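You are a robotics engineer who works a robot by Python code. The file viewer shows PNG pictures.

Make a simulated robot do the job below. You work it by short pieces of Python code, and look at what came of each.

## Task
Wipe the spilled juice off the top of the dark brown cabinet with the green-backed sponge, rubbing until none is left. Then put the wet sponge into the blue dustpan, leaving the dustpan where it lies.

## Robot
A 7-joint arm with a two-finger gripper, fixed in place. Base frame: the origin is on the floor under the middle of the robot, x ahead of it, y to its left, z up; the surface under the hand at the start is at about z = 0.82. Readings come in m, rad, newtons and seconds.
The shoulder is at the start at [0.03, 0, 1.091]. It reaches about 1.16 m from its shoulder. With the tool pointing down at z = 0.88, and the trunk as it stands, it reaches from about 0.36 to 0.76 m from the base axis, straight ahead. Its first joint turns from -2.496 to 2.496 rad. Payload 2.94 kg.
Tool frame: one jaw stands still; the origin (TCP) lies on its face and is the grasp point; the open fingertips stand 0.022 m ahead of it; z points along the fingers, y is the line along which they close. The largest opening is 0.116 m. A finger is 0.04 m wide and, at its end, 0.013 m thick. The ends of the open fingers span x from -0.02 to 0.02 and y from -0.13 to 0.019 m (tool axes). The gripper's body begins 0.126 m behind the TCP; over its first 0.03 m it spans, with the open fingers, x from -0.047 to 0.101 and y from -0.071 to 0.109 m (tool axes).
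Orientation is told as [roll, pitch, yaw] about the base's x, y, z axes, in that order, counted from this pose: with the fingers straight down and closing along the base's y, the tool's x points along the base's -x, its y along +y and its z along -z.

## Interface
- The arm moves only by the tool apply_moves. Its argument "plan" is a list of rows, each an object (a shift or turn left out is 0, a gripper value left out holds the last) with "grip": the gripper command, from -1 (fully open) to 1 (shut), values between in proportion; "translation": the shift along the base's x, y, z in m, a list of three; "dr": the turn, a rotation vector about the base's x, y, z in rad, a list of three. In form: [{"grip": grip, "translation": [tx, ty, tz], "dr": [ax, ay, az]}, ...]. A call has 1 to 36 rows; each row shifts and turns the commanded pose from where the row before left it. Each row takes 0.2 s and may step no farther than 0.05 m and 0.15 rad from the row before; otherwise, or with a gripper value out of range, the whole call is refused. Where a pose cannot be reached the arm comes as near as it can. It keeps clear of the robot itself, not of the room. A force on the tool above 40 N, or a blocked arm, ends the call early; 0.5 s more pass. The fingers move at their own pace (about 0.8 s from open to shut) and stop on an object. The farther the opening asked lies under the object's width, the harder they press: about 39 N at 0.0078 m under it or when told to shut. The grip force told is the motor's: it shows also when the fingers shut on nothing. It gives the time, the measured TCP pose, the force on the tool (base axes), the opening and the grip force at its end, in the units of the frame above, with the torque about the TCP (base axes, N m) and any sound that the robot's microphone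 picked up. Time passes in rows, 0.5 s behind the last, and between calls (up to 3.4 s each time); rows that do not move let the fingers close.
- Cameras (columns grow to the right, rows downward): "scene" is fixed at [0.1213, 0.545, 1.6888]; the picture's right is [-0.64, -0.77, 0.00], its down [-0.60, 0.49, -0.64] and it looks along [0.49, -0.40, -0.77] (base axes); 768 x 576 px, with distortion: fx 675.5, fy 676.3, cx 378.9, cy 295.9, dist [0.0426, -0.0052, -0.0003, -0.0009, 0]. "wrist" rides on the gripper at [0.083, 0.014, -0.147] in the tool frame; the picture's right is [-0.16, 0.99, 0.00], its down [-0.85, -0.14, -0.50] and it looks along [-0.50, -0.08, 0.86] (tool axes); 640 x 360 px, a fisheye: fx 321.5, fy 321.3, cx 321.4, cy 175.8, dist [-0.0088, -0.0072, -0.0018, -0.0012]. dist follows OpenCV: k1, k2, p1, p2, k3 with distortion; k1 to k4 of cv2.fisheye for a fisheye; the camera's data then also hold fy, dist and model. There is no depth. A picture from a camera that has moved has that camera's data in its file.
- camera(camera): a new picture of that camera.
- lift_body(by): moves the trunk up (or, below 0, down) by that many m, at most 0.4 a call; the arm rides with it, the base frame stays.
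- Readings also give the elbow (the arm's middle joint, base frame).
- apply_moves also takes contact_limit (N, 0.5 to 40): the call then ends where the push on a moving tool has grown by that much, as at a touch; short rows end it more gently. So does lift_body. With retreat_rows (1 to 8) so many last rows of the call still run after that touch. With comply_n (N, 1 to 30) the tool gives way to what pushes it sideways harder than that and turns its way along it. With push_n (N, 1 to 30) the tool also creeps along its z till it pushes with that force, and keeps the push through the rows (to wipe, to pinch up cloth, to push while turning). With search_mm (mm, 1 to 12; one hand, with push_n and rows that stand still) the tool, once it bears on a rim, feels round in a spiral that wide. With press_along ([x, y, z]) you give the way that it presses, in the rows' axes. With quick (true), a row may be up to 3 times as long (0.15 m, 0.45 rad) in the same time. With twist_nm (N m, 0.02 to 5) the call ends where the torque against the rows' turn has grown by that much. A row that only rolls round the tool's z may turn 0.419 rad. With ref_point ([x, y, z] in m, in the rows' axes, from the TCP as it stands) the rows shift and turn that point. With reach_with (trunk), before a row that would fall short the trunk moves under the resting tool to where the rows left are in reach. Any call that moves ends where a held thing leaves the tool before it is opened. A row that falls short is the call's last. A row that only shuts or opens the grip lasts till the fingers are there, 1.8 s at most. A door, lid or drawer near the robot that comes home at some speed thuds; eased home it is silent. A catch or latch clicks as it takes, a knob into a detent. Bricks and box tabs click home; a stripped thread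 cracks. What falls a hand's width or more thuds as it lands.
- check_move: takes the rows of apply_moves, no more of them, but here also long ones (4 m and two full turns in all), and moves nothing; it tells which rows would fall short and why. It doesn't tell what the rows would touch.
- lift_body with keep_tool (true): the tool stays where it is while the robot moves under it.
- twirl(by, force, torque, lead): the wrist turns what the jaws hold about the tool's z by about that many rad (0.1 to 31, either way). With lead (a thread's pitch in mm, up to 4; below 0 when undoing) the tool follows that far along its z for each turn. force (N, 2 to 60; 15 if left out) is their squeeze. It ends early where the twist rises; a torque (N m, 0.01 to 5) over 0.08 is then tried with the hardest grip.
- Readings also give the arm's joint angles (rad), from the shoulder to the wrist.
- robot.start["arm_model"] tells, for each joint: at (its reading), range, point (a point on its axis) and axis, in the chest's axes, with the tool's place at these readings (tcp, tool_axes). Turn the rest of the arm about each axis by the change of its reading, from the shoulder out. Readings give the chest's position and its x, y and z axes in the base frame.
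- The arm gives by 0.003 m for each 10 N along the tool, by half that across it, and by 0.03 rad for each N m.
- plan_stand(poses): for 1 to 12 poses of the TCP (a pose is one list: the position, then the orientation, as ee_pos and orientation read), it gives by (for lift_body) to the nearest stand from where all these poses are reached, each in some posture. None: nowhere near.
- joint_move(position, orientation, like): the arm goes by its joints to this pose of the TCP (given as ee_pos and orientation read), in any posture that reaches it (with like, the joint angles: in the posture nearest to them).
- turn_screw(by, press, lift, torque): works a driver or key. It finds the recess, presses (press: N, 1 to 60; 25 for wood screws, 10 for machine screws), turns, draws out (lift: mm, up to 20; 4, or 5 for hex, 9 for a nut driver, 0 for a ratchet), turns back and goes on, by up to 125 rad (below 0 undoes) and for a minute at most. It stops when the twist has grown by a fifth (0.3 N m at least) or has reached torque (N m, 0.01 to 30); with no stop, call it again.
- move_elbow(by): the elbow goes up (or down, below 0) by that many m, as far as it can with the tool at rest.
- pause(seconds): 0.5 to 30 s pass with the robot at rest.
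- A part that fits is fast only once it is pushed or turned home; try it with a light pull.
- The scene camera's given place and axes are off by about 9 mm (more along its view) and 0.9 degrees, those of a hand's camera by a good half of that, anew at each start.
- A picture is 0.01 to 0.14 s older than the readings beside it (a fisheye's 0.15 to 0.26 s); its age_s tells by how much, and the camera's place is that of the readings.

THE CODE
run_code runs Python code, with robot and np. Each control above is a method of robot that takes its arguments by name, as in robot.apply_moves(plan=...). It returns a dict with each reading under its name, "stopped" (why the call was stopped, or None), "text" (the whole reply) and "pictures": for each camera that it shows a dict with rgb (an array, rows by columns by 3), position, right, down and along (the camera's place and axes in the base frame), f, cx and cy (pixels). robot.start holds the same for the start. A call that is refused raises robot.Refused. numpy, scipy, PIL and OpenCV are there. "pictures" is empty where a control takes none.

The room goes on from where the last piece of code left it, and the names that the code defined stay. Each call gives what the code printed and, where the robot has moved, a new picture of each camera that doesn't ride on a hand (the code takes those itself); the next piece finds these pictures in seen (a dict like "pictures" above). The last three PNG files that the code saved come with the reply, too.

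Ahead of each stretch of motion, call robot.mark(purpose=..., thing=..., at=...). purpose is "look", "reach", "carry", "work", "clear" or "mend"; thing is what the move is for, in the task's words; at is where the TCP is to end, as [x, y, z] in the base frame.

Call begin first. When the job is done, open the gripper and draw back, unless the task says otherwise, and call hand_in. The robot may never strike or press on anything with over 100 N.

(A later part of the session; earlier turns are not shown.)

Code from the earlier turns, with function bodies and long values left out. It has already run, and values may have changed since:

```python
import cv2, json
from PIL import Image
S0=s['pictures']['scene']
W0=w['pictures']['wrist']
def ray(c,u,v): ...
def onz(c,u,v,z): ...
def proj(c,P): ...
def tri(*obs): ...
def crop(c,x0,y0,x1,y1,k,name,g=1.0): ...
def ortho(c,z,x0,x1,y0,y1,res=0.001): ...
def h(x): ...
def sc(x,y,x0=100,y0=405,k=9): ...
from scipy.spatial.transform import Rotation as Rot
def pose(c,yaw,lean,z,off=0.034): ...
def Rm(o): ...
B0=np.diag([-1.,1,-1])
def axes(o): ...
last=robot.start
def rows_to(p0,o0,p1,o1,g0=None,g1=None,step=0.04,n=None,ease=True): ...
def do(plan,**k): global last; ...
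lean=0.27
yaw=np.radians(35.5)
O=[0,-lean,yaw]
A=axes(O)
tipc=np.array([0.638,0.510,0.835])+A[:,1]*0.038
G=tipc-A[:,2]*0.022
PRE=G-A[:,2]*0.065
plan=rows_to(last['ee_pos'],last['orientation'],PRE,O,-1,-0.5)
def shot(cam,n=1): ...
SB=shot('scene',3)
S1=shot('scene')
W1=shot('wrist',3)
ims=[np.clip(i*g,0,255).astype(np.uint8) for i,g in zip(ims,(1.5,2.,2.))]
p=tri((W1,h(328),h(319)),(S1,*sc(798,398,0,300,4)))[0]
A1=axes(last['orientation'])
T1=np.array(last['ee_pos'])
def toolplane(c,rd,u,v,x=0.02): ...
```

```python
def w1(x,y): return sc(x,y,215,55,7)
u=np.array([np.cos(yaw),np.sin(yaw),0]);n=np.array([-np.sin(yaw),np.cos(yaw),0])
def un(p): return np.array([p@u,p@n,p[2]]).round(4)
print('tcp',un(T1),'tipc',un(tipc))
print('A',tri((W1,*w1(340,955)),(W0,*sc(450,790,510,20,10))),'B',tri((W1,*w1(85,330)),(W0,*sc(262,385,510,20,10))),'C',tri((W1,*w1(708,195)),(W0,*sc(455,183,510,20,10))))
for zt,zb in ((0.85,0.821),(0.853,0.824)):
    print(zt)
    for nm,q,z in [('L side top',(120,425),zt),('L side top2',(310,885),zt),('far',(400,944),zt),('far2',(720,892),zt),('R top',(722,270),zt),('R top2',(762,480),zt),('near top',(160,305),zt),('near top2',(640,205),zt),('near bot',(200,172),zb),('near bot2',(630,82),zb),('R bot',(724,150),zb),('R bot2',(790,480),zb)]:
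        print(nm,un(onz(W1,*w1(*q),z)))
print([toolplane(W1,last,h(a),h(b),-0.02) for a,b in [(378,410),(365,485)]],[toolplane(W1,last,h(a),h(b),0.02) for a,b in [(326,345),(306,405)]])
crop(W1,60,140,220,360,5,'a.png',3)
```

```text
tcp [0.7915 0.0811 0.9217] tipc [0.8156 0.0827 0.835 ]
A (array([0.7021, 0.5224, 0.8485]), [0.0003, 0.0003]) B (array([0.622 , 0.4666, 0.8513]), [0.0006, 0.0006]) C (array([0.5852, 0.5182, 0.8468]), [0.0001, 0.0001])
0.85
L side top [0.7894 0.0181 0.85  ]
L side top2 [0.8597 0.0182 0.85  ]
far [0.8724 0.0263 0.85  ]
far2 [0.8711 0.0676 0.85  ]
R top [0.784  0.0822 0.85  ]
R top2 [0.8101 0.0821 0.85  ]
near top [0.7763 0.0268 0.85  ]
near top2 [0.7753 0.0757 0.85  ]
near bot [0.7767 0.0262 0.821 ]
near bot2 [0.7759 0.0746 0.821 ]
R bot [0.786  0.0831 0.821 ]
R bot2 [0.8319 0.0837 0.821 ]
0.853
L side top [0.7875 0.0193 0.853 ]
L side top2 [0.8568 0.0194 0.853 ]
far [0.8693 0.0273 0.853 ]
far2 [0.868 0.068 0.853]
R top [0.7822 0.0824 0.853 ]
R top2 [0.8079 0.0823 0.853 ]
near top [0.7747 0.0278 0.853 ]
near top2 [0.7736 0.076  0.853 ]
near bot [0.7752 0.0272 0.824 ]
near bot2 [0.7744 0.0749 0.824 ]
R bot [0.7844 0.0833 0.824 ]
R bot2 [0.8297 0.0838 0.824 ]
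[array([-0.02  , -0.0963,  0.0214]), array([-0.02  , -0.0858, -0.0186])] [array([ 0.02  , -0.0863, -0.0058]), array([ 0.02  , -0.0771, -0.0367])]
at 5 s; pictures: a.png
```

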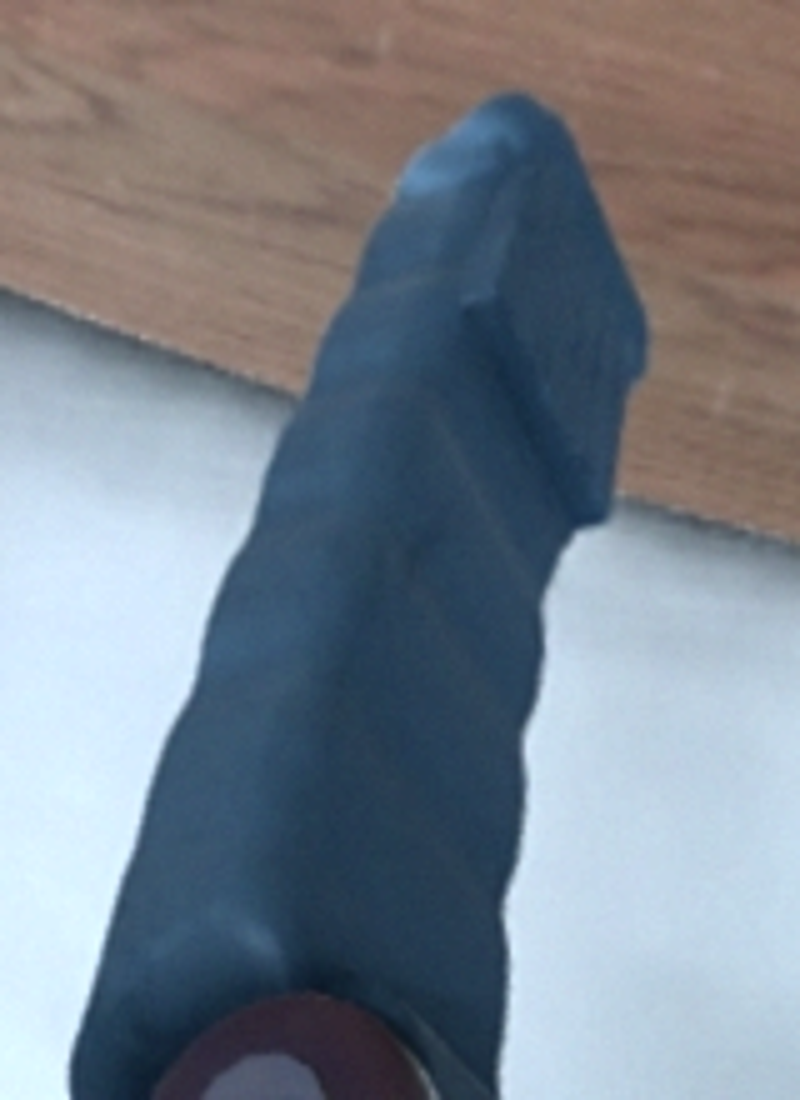

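```python
tipc=u*0.821+n*0.0872+np.array([0,0,0.8375])
G=tipc-A[:,2]*0.022
mid=T1+(G-T1)*0.4+n*(0.6*((G-T1)@n))
plan=rows_to(T1,last['orientation'],mid,O,n=2,ease=False)+[{'translation':((G-mid)*k).tolist()} for k in (0.38,0.31,0.21,0.10)]
print(G,robot.check_move(plan=plan)['text'])
robot.mark(purpose='reach',thing='green-backed sponge',at=G.tolist())
do(plan,contact_limit=6)
print(un(np.array(last['ee_pos'])),un(G))
W2=shot('wrist');S2=shot('scene')
crop(W2,0,0,640,360,2,'w.png',1.5);crop(S2,0,300,330,576,4,'s.png',1.4)
```

```text
[0.61297424 0.54434038 0.85870296] every row is in reach
time: 8.1
ee_pos: [0.6131, 0.5429, 0.859]
orientation: [0.002, -0.269, 0.613]
force: [-0.3, 0.4, 0.3]
moment: [0.02, 0.0, -0.04]
finger_gap: 0.0867
finger_force: 0.0
joint angles: [-0.648, 0.538, -0.082, 0.042, -0.066, 0.367, 0.222]
elbow: [0.394, 0.3423, 1.2337]
joints allow a turn about the tool's z of: [2.967, -3.142]
trunk travel left (down, up): [-0.269, 0.221]
chest position: [0.0027, 0.0022, 1.1738]
chest axes: [[1.0, 0.0, -0.002], [0.0, 1.0, -0.0021], [0.002, 0.0021, 1.0]]
[0.8144 0.086  0.859 ] [0.8151 0.0872 0.8587]
at 8 s; pictures: scene, w.png, s.png
```

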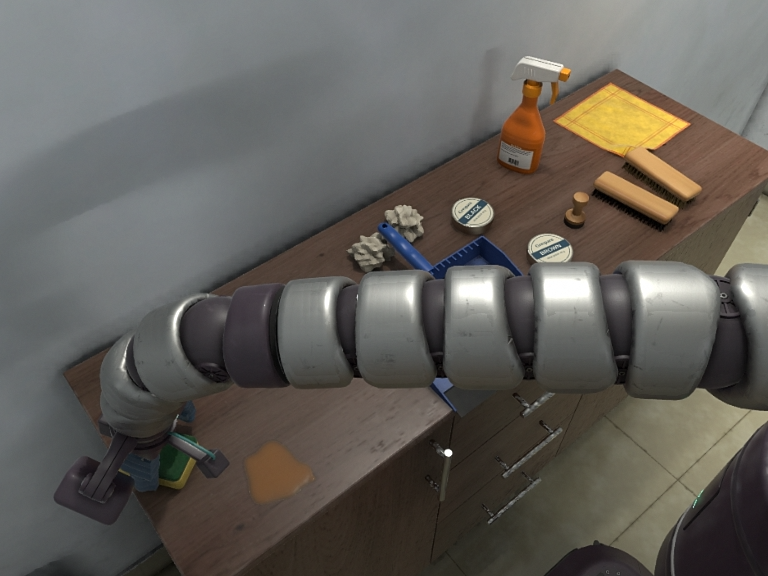

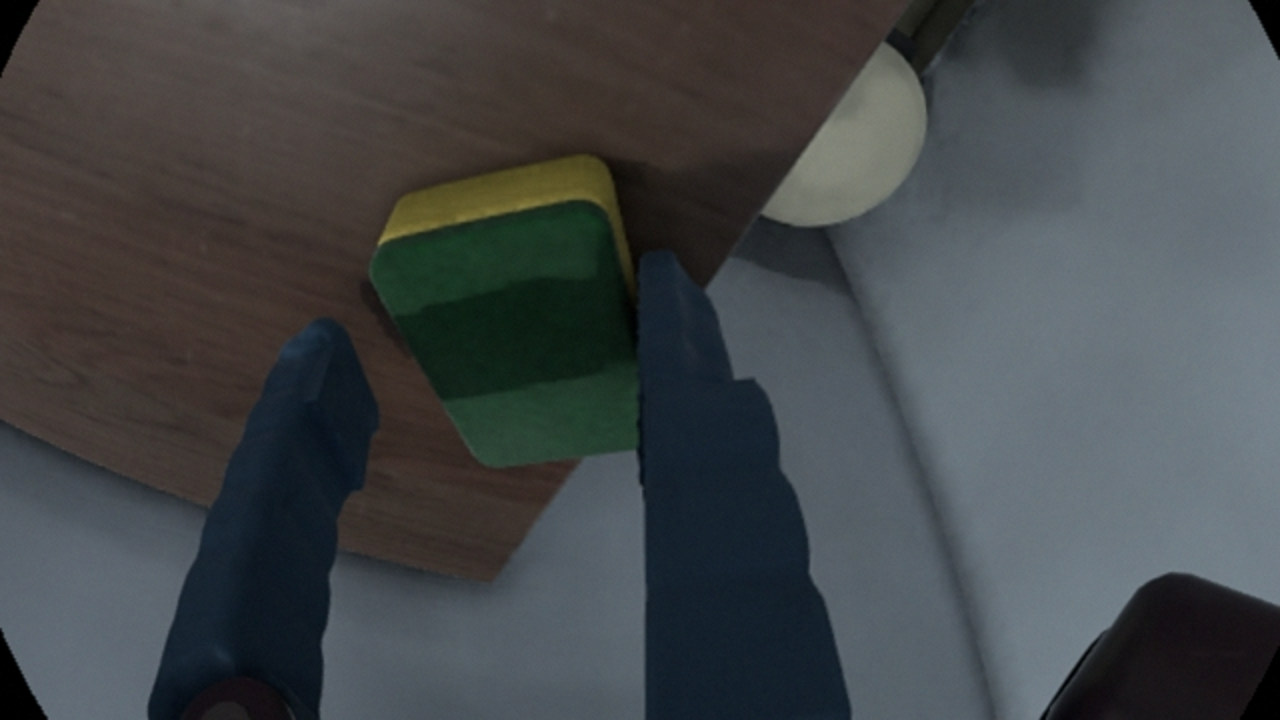

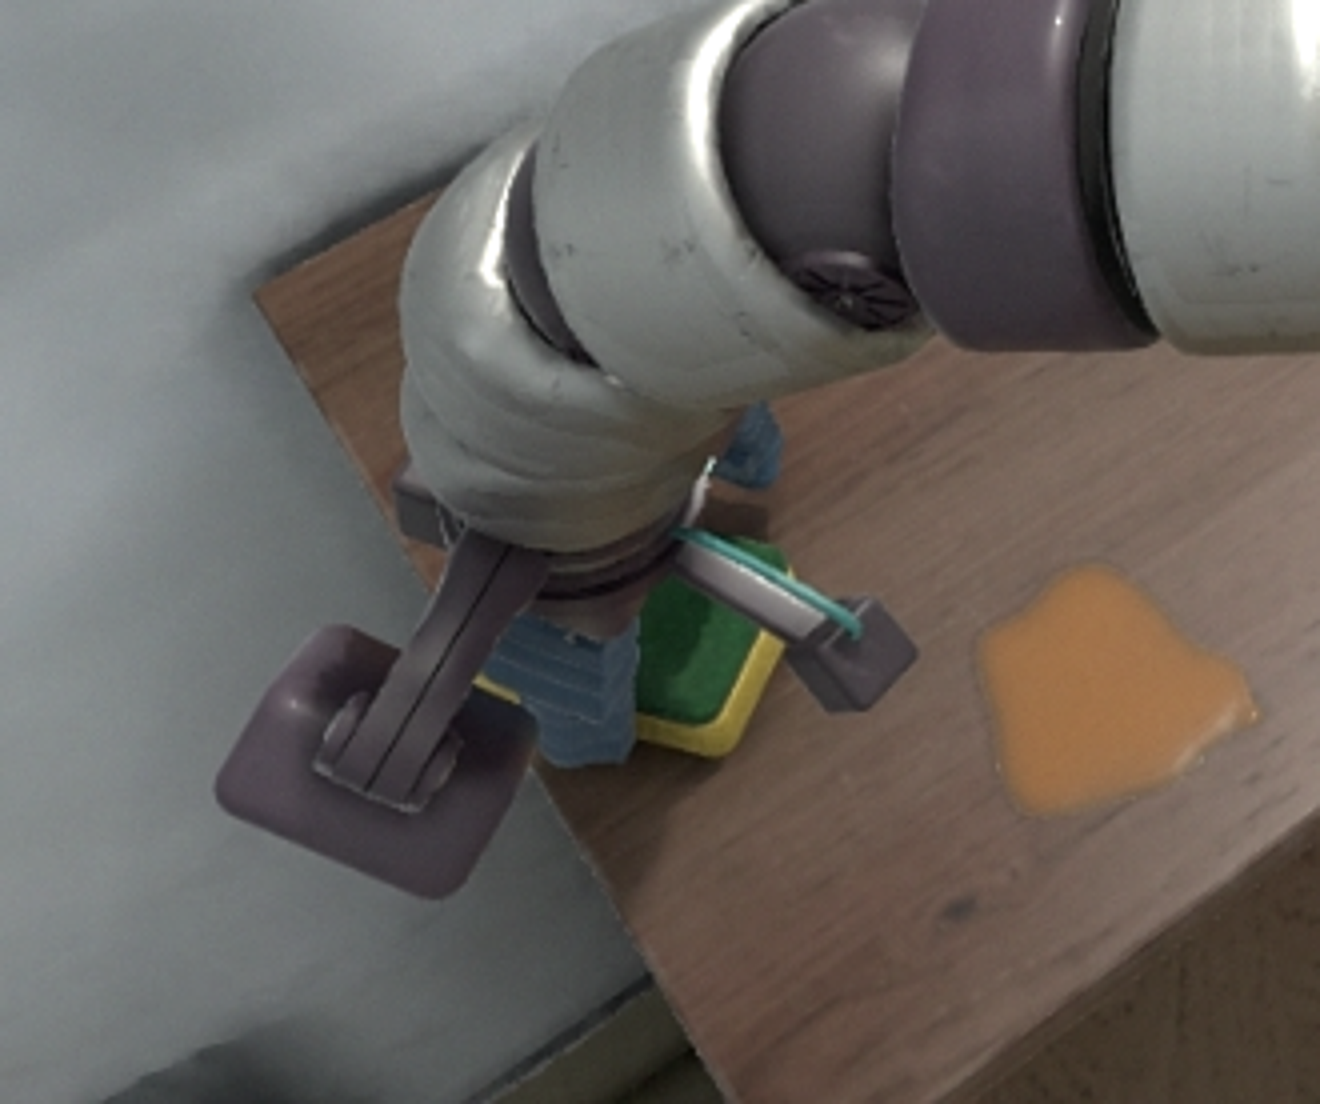

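```python
for zt in (0.847,0.85,0.853):
    print(zt,[un(onz(W2,h(a),h(b),zt))[:2] for a,b in [(380,297),(470,450),(500,467),(634,449),(400,243),(580,204),(614,240)]])
def gv(gap): return 1-2*gap/0.116
robot.mark(purpose='reach',thing='green-backed sponge',at=(G-n*0.003).tolist())
do([{'grip':gv(0.075),'translation':(-n*0.002).tolist()},{'grip':gv(0.066),'translation':(-n*0.001).tolist()},{'grip':gv(0.058)},{},{}])
W3=shot('wrist');S3=shot('scene')
crop(W3,0,0,640,360,2,'w.png',1.5);crop(S3,0,300,330,576,4,'s.png',1.4)
```

```text
0.847 [array([0.7898, 0.017 ]), array([0.8612, 0.0171]), array([0.8731, 0.0241]), array([0.8721, 0.0731]), array([0.7743, 0.0302]), array([0.7738, 0.0776]), array([0.7858, 0.0834])]
0.85 [array([0.7876, 0.0189]), array([0.8573, 0.0191]), array([0.869 , 0.0259]), array([0.868 , 0.0737]), array([0.7725, 0.0318]), array([0.772 , 0.0781]), array([0.7837, 0.0838])]
0.853 [array([0.7854, 0.0209]), array([0.8535, 0.021 ]), array([0.8648, 0.0277]), array([0.8639, 0.0743]), array([0.7707, 0.0334]), array([0.7702, 0.0786]), array([0.7816, 0.0842])]
time: 9.3
ee_pos: [0.6146, 0.5416, 0.8587]
orientation: [-0.001, -0.268, 0.613]
force: [0.2, -1.5, 1.1]
mean force: [0.07, 0.17, 0.95]
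moment: [-0.03, -0.04, 0.02]
finger_gap: 0.0583
finger_force: 2.5
joint angles: [-0.646, 0.539, -0.082, 0.037, -0.066, 0.37, 0.216]
elbow: [0.3944, 0.3422, 1.2313]
joints allow a turn about the tool's z of: [2.967, -3.142]
trunk travel left (down, up): [-0.269, 0.221]
chest position: [0.0027, 0.0021, 1.1738]
chest axes: [[1.0, 0.0, -0.002], [0.0, 1.0, -0.002], [0.002, 0.002, 1.0]]
at 9 s; pictures: scene, w.png, s.png
```

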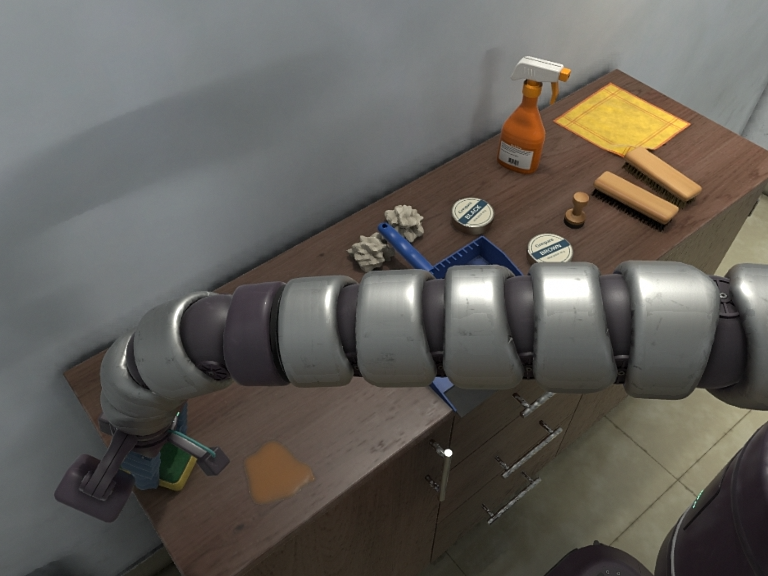

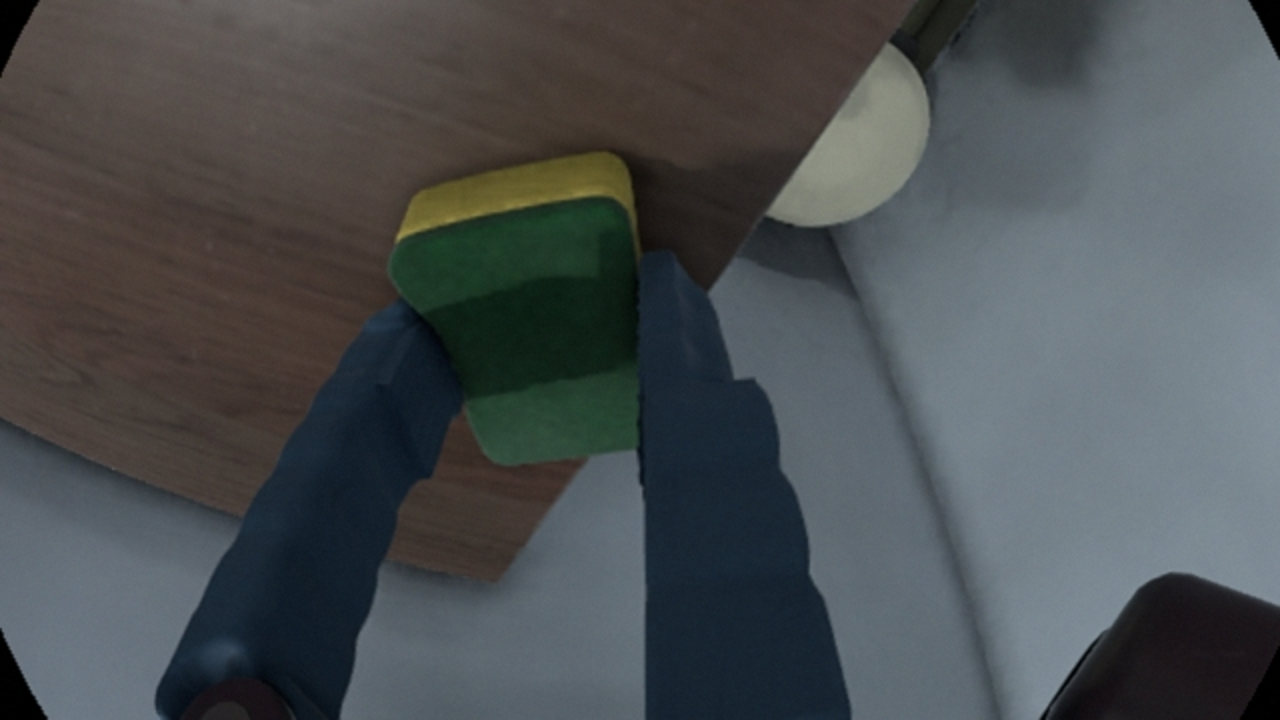

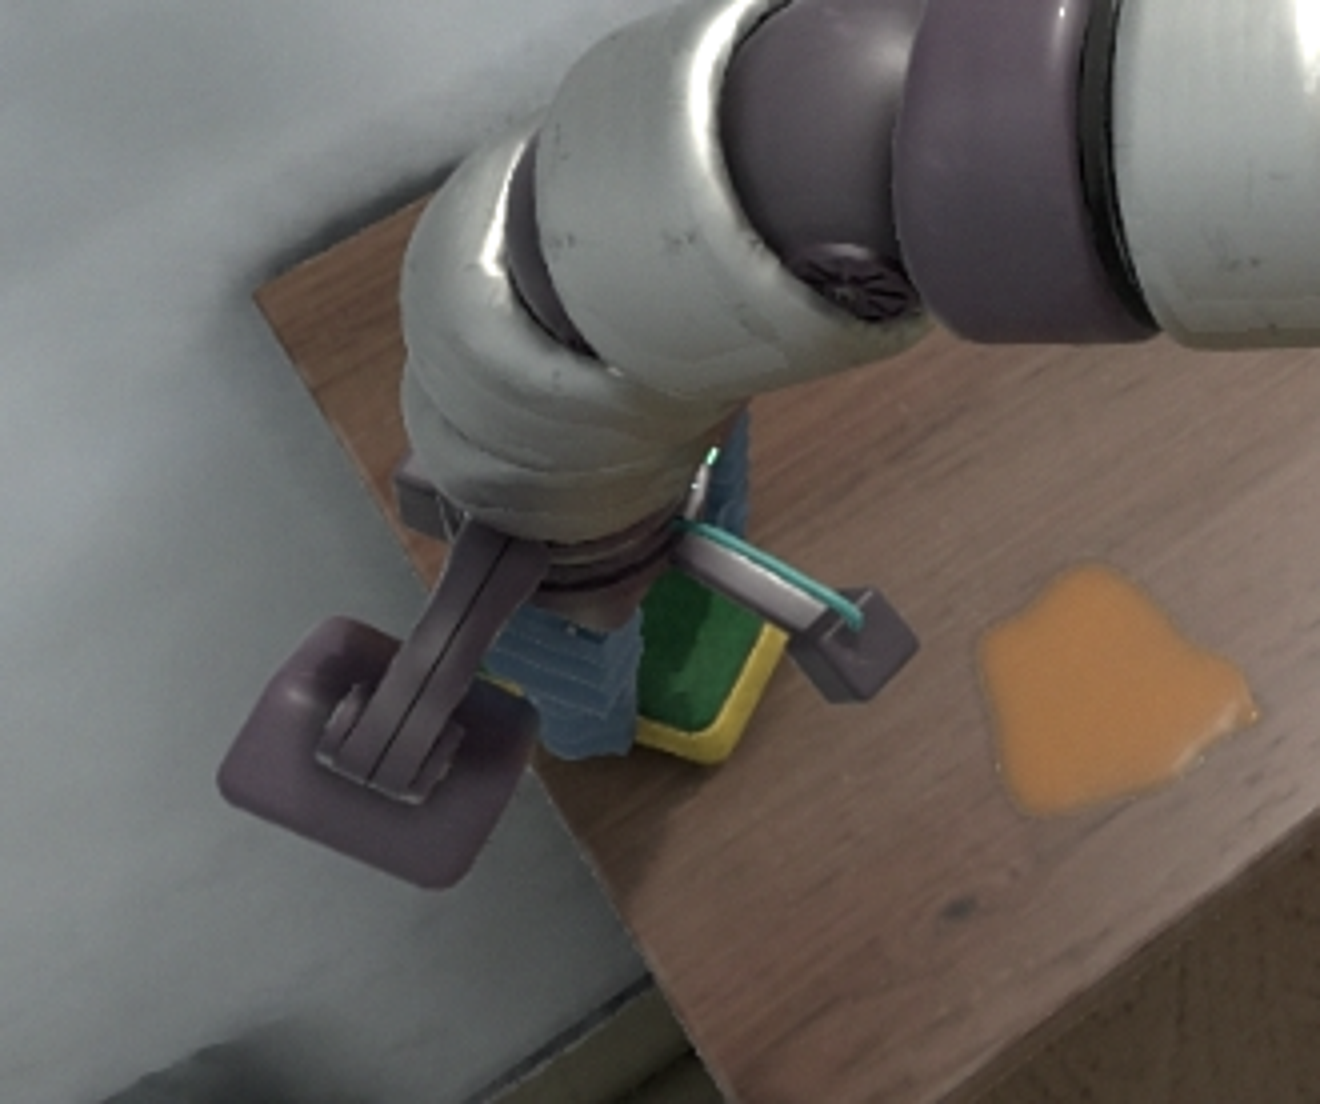

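```python
do([{'grip':gv(0.051),'translation':(-n*0.002).tolist()},{'grip':gv(0.044),'translation':(-n*0.002).tolist()},{},{}])
W3=shot('wrist');S3=shot('scene')
crop(W3,0,0,640,360,2,'w.png',1.5);crop(S3,0,300,330,576,4,'s.png',1.4)
```

```text
time: 10.2
ee_pos: [0.6157, 0.5398, 0.8578]
orientation: [-0.004, -0.272, 0.617]
force: [0.2, 0.2, 4.7]
mean force: [0.93, 0.03, 4.36]
moment: [-0.06, -0.09, 0.02]
finger_gap: 0.0441
finger_force: 6.2
joint angles: [-0.642, 0.536, -0.082, 0.045, -0.07, 0.361, 0.215]
elbow: [0.3981, 0.3382, 1.2338]
joints allow a turn about the tool's z of: [2.967, -3.142]
trunk travel left (down, up): [-0.269, 0.221]
chest position: [0.0025, 0.0019, 1.1739]
chest axes: [[1.0, 0.0, -0.0018], [0.0, 1.0, -0.0018], [0.0018, 0.0018, 1.0]]
at 10 s; pictures: scene, w.png, s.png
```

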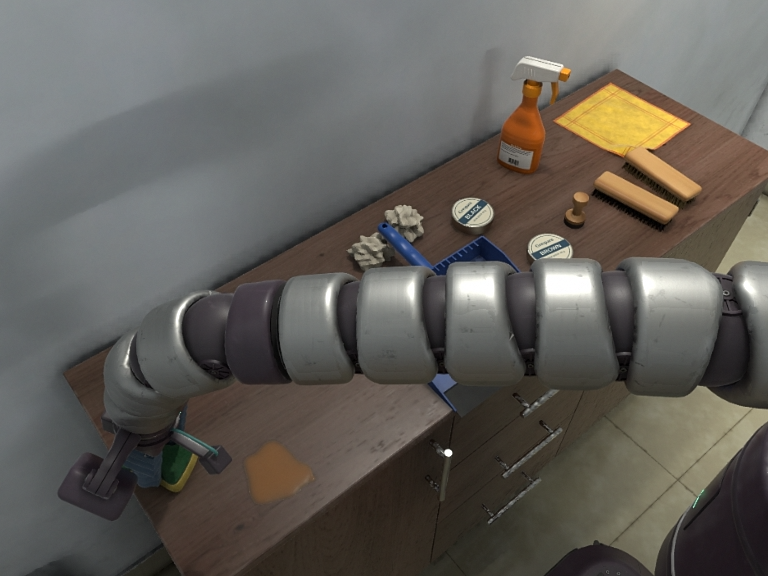

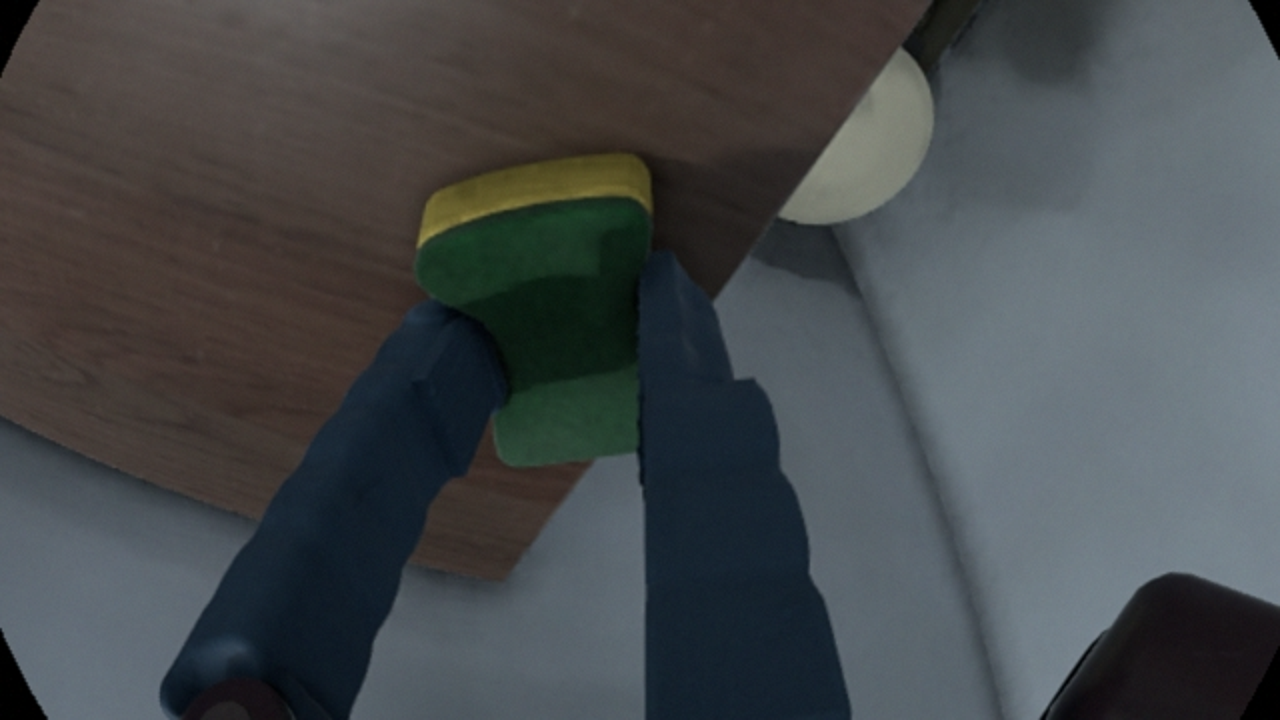

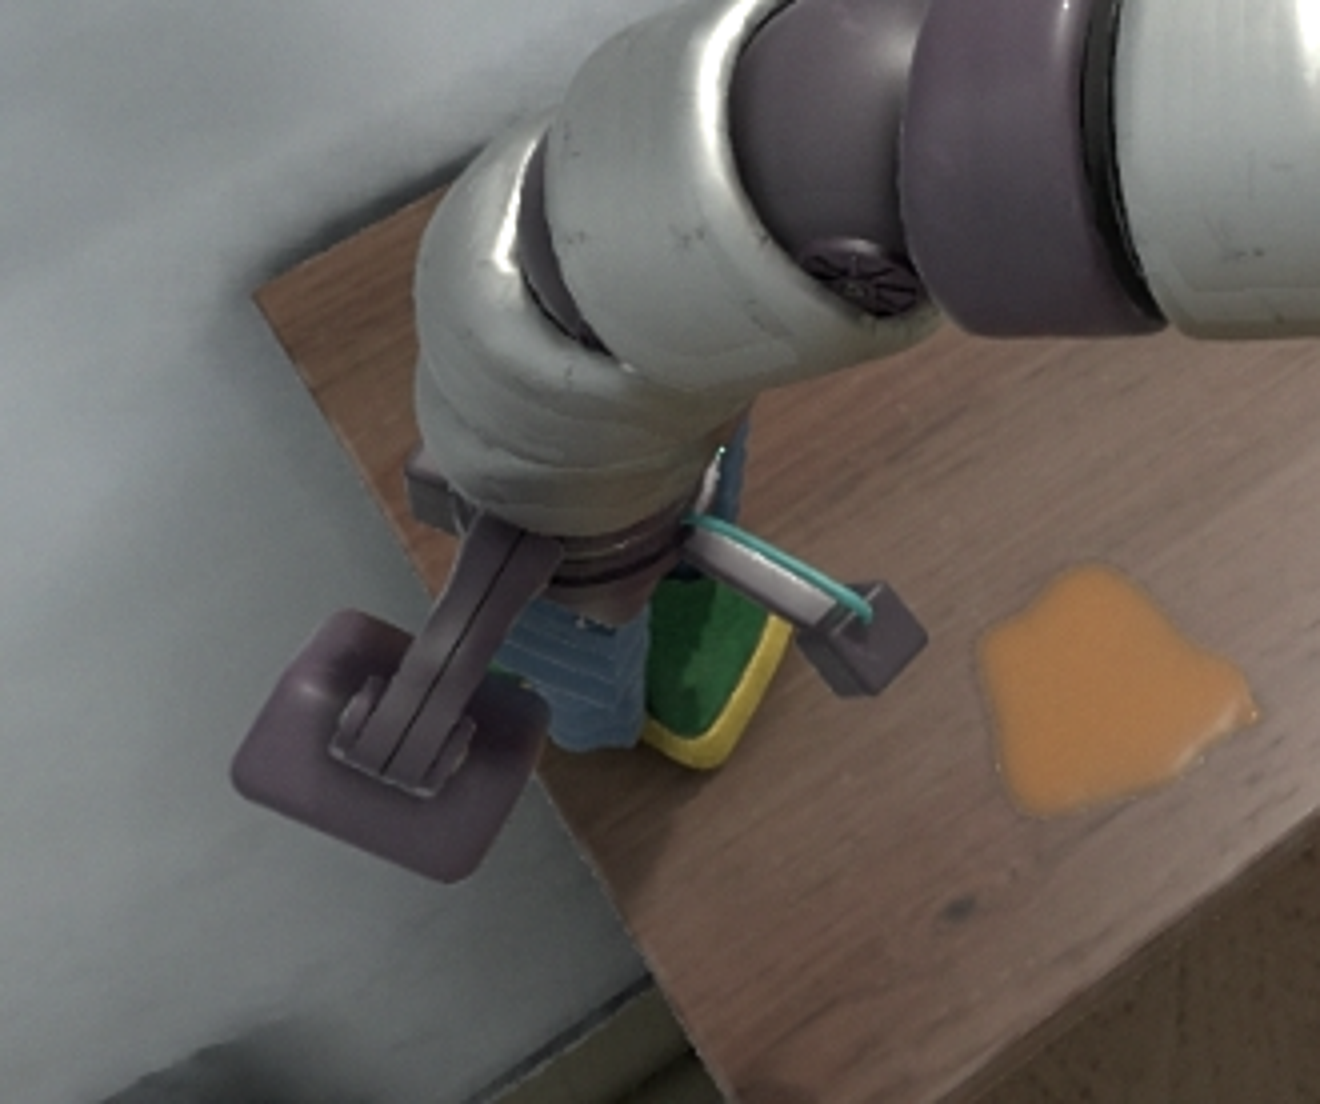

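```python
def arc(p0,o0,p1,o1,hgt,N,g=None):
    p0=np.array(p0,float);p1=np.array(p1,float);rv=(Rm(o1)*Rm(o0).inv()).as_rotvec()
    t=np.linspace(0,1,N+1);s=t**3*(10-15*t+6*t*t)
    P=p0+np.outer(s,p1-p0);P[:,2]+=hgt*np.sin(np.pi*t)
    return [{'translation':(P[i+1]-P[i]).tolist(),'dr':(rv*(s[i+1]-s[i])).tolist()} for i in range(N)]
OW=[0,-0.27,0.0]
ST=np.array([0.520,0.516,0.865])
plan=arc(last['ee_pos'],last['orientation'],ST,OW,0.035,11)
chk=robot.check_move(plan=plan+[{'translation':[0,0,-0.01]},{'translation':[0,-0.17,0]},{'translation':[-0.03,0,0]},{'translation':[0,0.17,0]},{'translation':[0.06,0,0]},{'translation':[0,-0.17,0]},{'translation':[0,0,0.12]},{'translation':[0,-0.3,0]},{'translation':[0,0,-0.11]}])['text']
print(chk)
if chk.startswith('every'):
    robot.mark(purpose='carry',thing='green-backed sponge',at=ST.tolist())
    do(plan)
    W4=shot('wrist');S4=shot('scene')
    crop(W4,0,0,640,360,2,'w.png',1.5);crop(S4,60,300,390,576,4,'s.png',1.4)
```

```text
every row is in reach
time: 12.9
ee_pos: [0.5197, 0.5144, 0.8654]
orientation: [0.0, -0.266, 0.006]
force: [-0.2, 0.9, -0.3]
moment: [0.05, -0.01, 0.04]
finger_gap: 0.0441
finger_force: 5.2
joint angles: [-0.81, 0.438, -0.075, 0.206, -0.237, 0.286, 1.096]
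elbow: [0.3279, 0.3757, 1.303]
joints allow a turn about the tool's z of: [2.269, -4.189]
trunk travel left (down, up): [-0.269, 0.221]
chest position: [0.0023, 0.0023, 1.1738]
chest axes: [[1.0, 0.0, -0.0017], [0.0, 1.0, -0.0022], [0.0017, 0.0022, 1.0]]
at 13 s; pictures: scene, w.png, s.png
```

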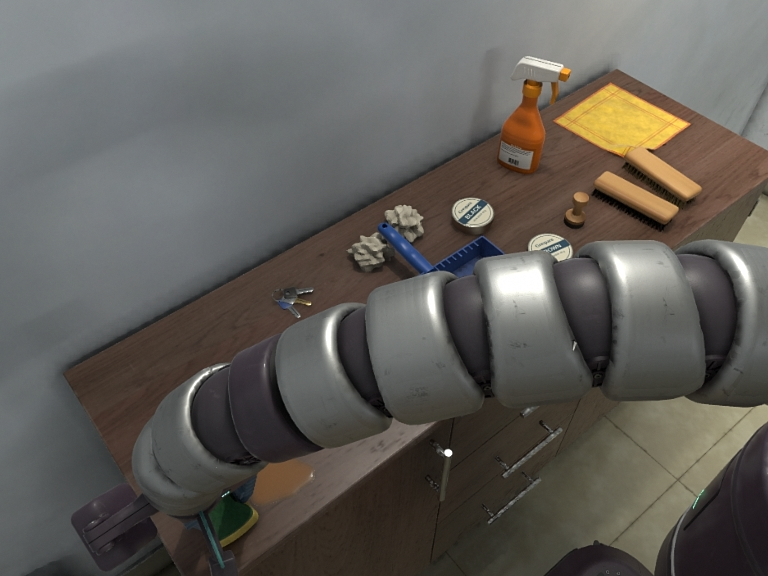

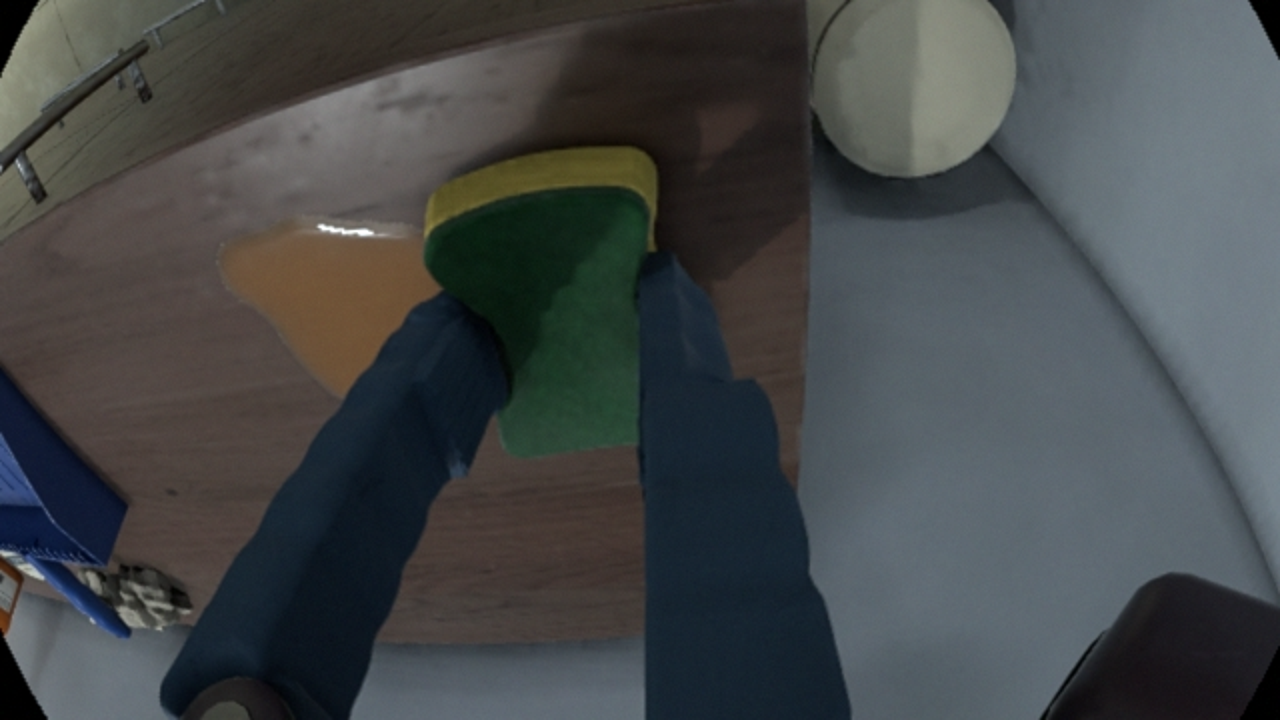

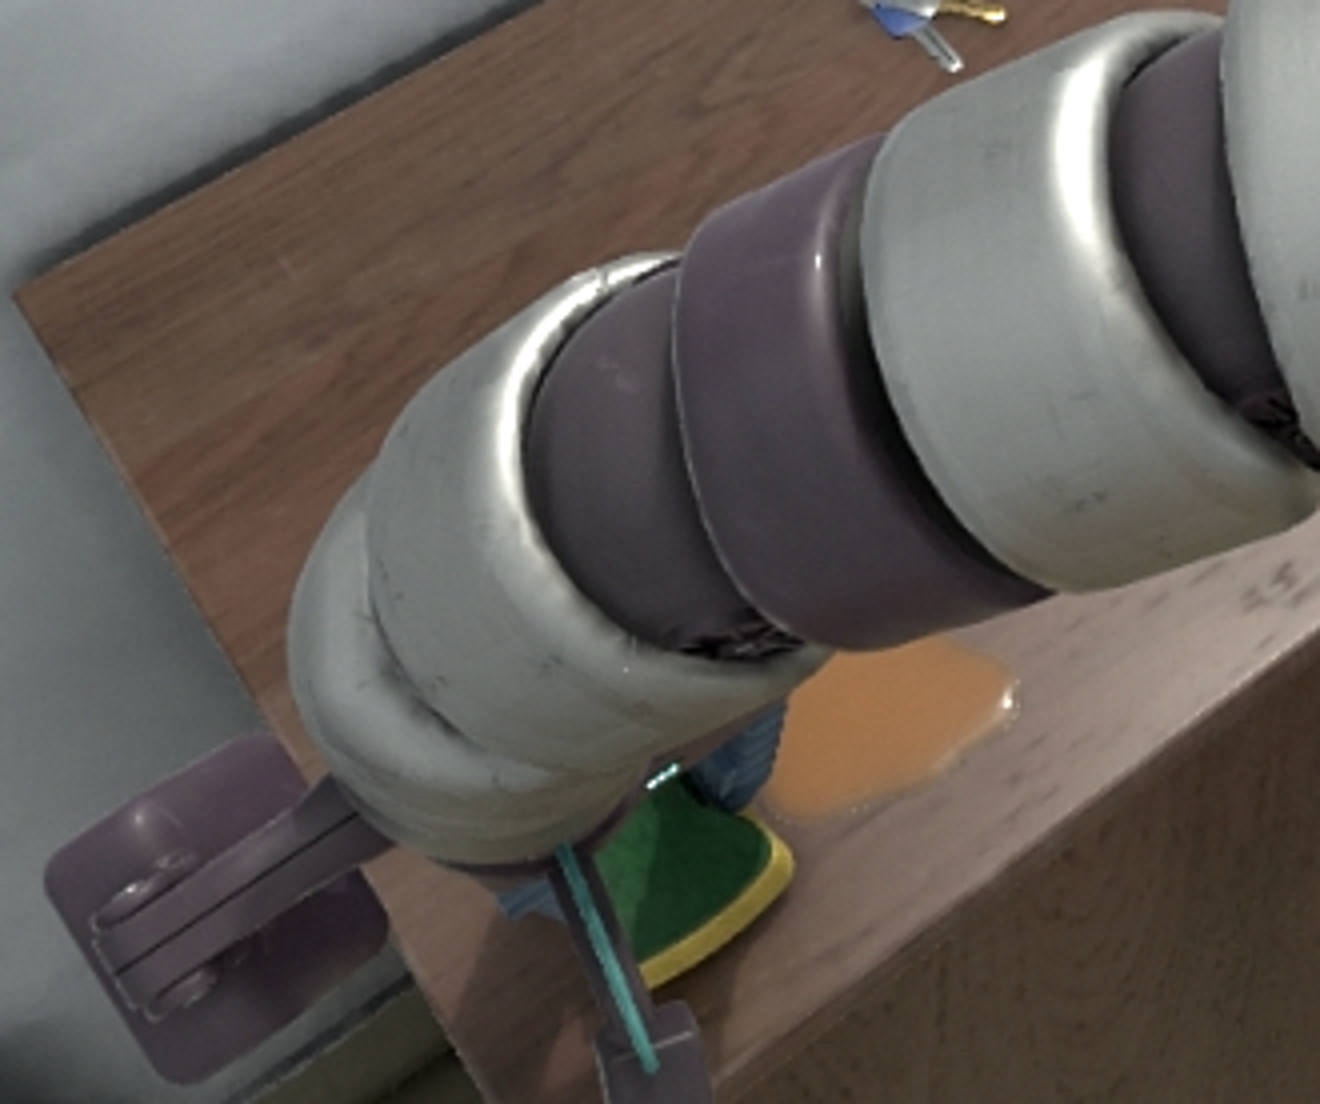

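```python
print([onz(W4,h(a),h(b),0.82).round(3) for a,b in [(222,248),(290,222),(420,228),(340,398),(540,30)]])
print('sponge',onz(W4,h(540),h(152),0.823).round(3),onz(W4,h(570),h(453),0.855).round(3))
robot.mark(purpose='work',thing='spilled juice',at=[0.522,0.35,0.858])
plan=[{'translation':[0.001,0,-0.004]},{'translation':[0.001,-0.002,-0.002]},{'translation':[0,-0.004,0]}]+[{'translation':[0,-0.008,0]}]*19+[{'translation':[0,-0.005,0]},{'translation':[0,-0.002,0]}]
do(plan,push_n=4,press_along=[0,0,-1])
W5=shot('wrist');S5=shot('scene')
crop(W5,0,0,640,360,2,'w.png',1.5);crop(S5,100,300,430,576,4,'s.png',1.4)
```

```text
[array([0.487, 0.372, 0.82 ]), array([0.485, 0.405, 0.82 ]), array([0.499, 0.448, 0.82 ]), array([0.569, 0.381, 0.82 ]), array([0.446, 0.501, 0.82 ])]
sponge [0.48  0.493 0.823] [0.575 0.48  0.855]
time: 18.1
ee_pos: [0.5229, 0.3492, 0.8577]
orientation: [0.002, -0.268, 0.006]
force: [0.2, 3.1, 3.5]
moment: [0.06, 0.01, 0.0]
finger_gap: 0.0441
finger_force: 4.6
joint angles: [-0.648, 0.344, -0.072, 0.393, -0.326, 0.119, 1.068]
elbow: [0.3512, 0.2894, 1.3527]
joints allow a turn about the tool's z of: [2.269, -4.189]
trunk travel left (down, up): [-0.269, 0.221]
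chest position: [0.0021, 0.0016, 1.1739]
chest axes: [[1.0, 0.0, -0.0015], [0.0, 1.0, -0.0016], [0.0015, 0.0016, 1.0]]
at 18 s; pictures: scene, w.png, s.png
```

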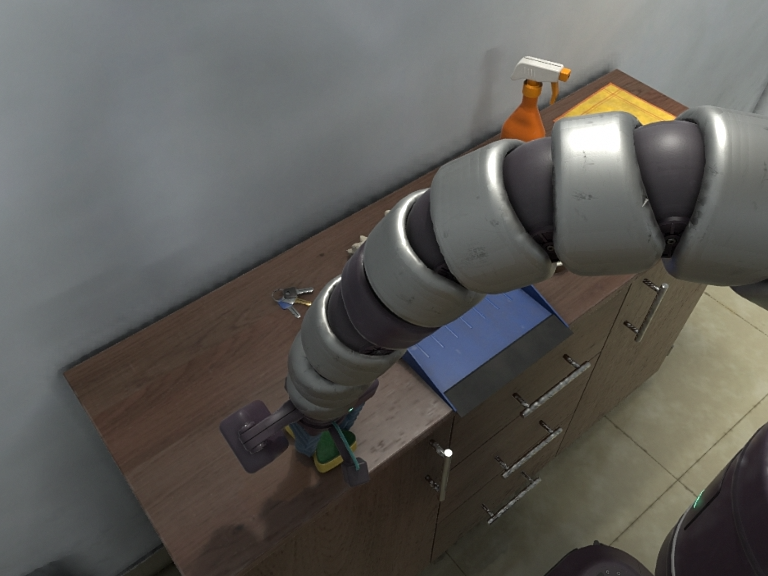

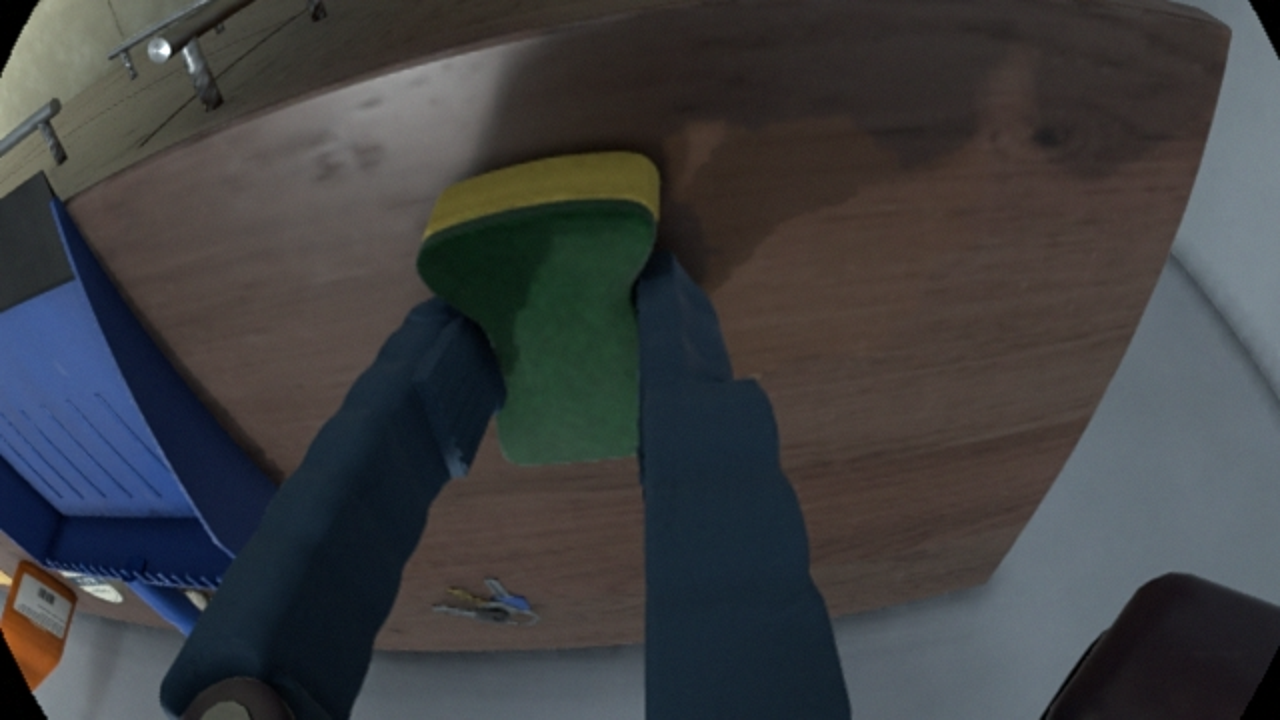

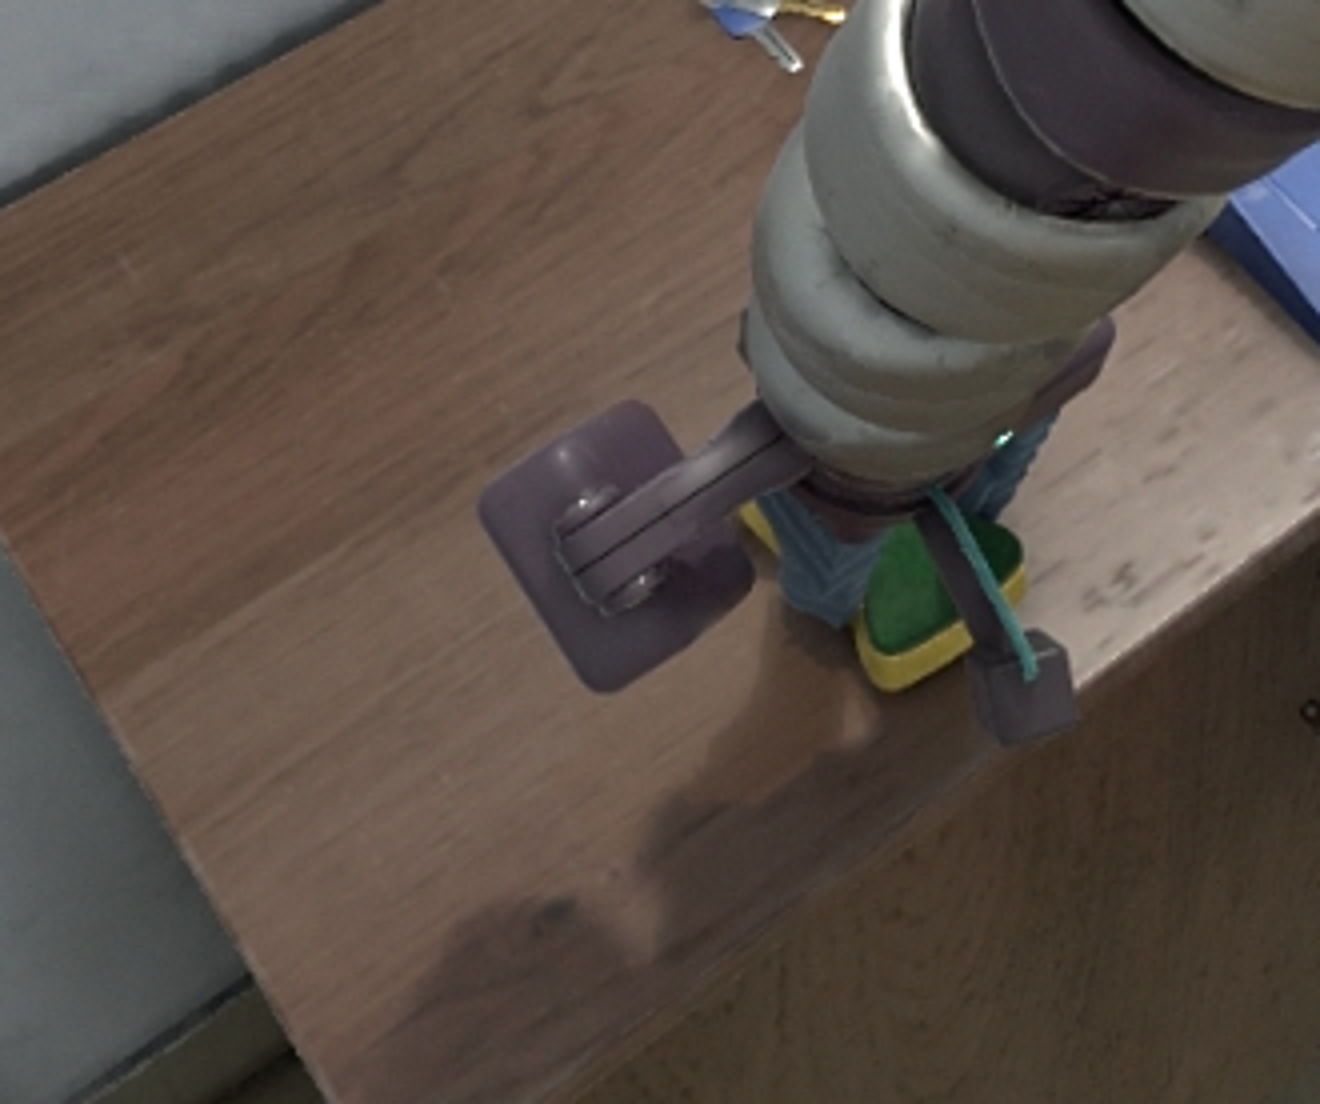

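```python
def chroma(im,s=1.5):
    f=cv2.GaussianBlur(im.astype(np.float32),(0,0),s)+1
    return np.log(f[...,0]/f[...,2])
def cmap(a,lo,hi): return cv2.applyColorMap((np.clip((a-lo)/(hi-lo),0,1)*255).astype(np.uint8),cv2.COLORMAP_TURBO)[...,::-1]
BOX=(0.42,0.68,0.2,0.58)
def film(nm='f.png'):
    S=shot('scene',6);W=shot('wrist',6)
    b=(BOX[0]-0.004,BOX[1]-0.004,BOX[2]-0.011,BOX[3]-0.011)
    a0=ortho(SB,0.823,*b,0.0005)[:520,:760];a=ortho(S,0.823,*b,0.0005)[:520,:760];w=ortho(W,0.82,*BOX,0.0005)[:520,:760]
    d=chroma(a,3)-chroma(a0,3);d-=np.median(d[:100,50:300])
    br=lambda i,g:np.clip(i*g,0,255).astype(np.uint8)
    Image.fromarray(np.vstack([np.hstack([br(a,1.7),br(w,2.2)]),np.hstack([cmap(chroma(a,3),0.15,0.7),cmap(chroma(w,3),0.0,0.6)]),np.hstack([cmap(d,-0.15,0.25),br(a0,1.7)])])).save(nm)
    return S,W
S5,W5=film()
```

```text
at 18 s; pictures: f.png
```

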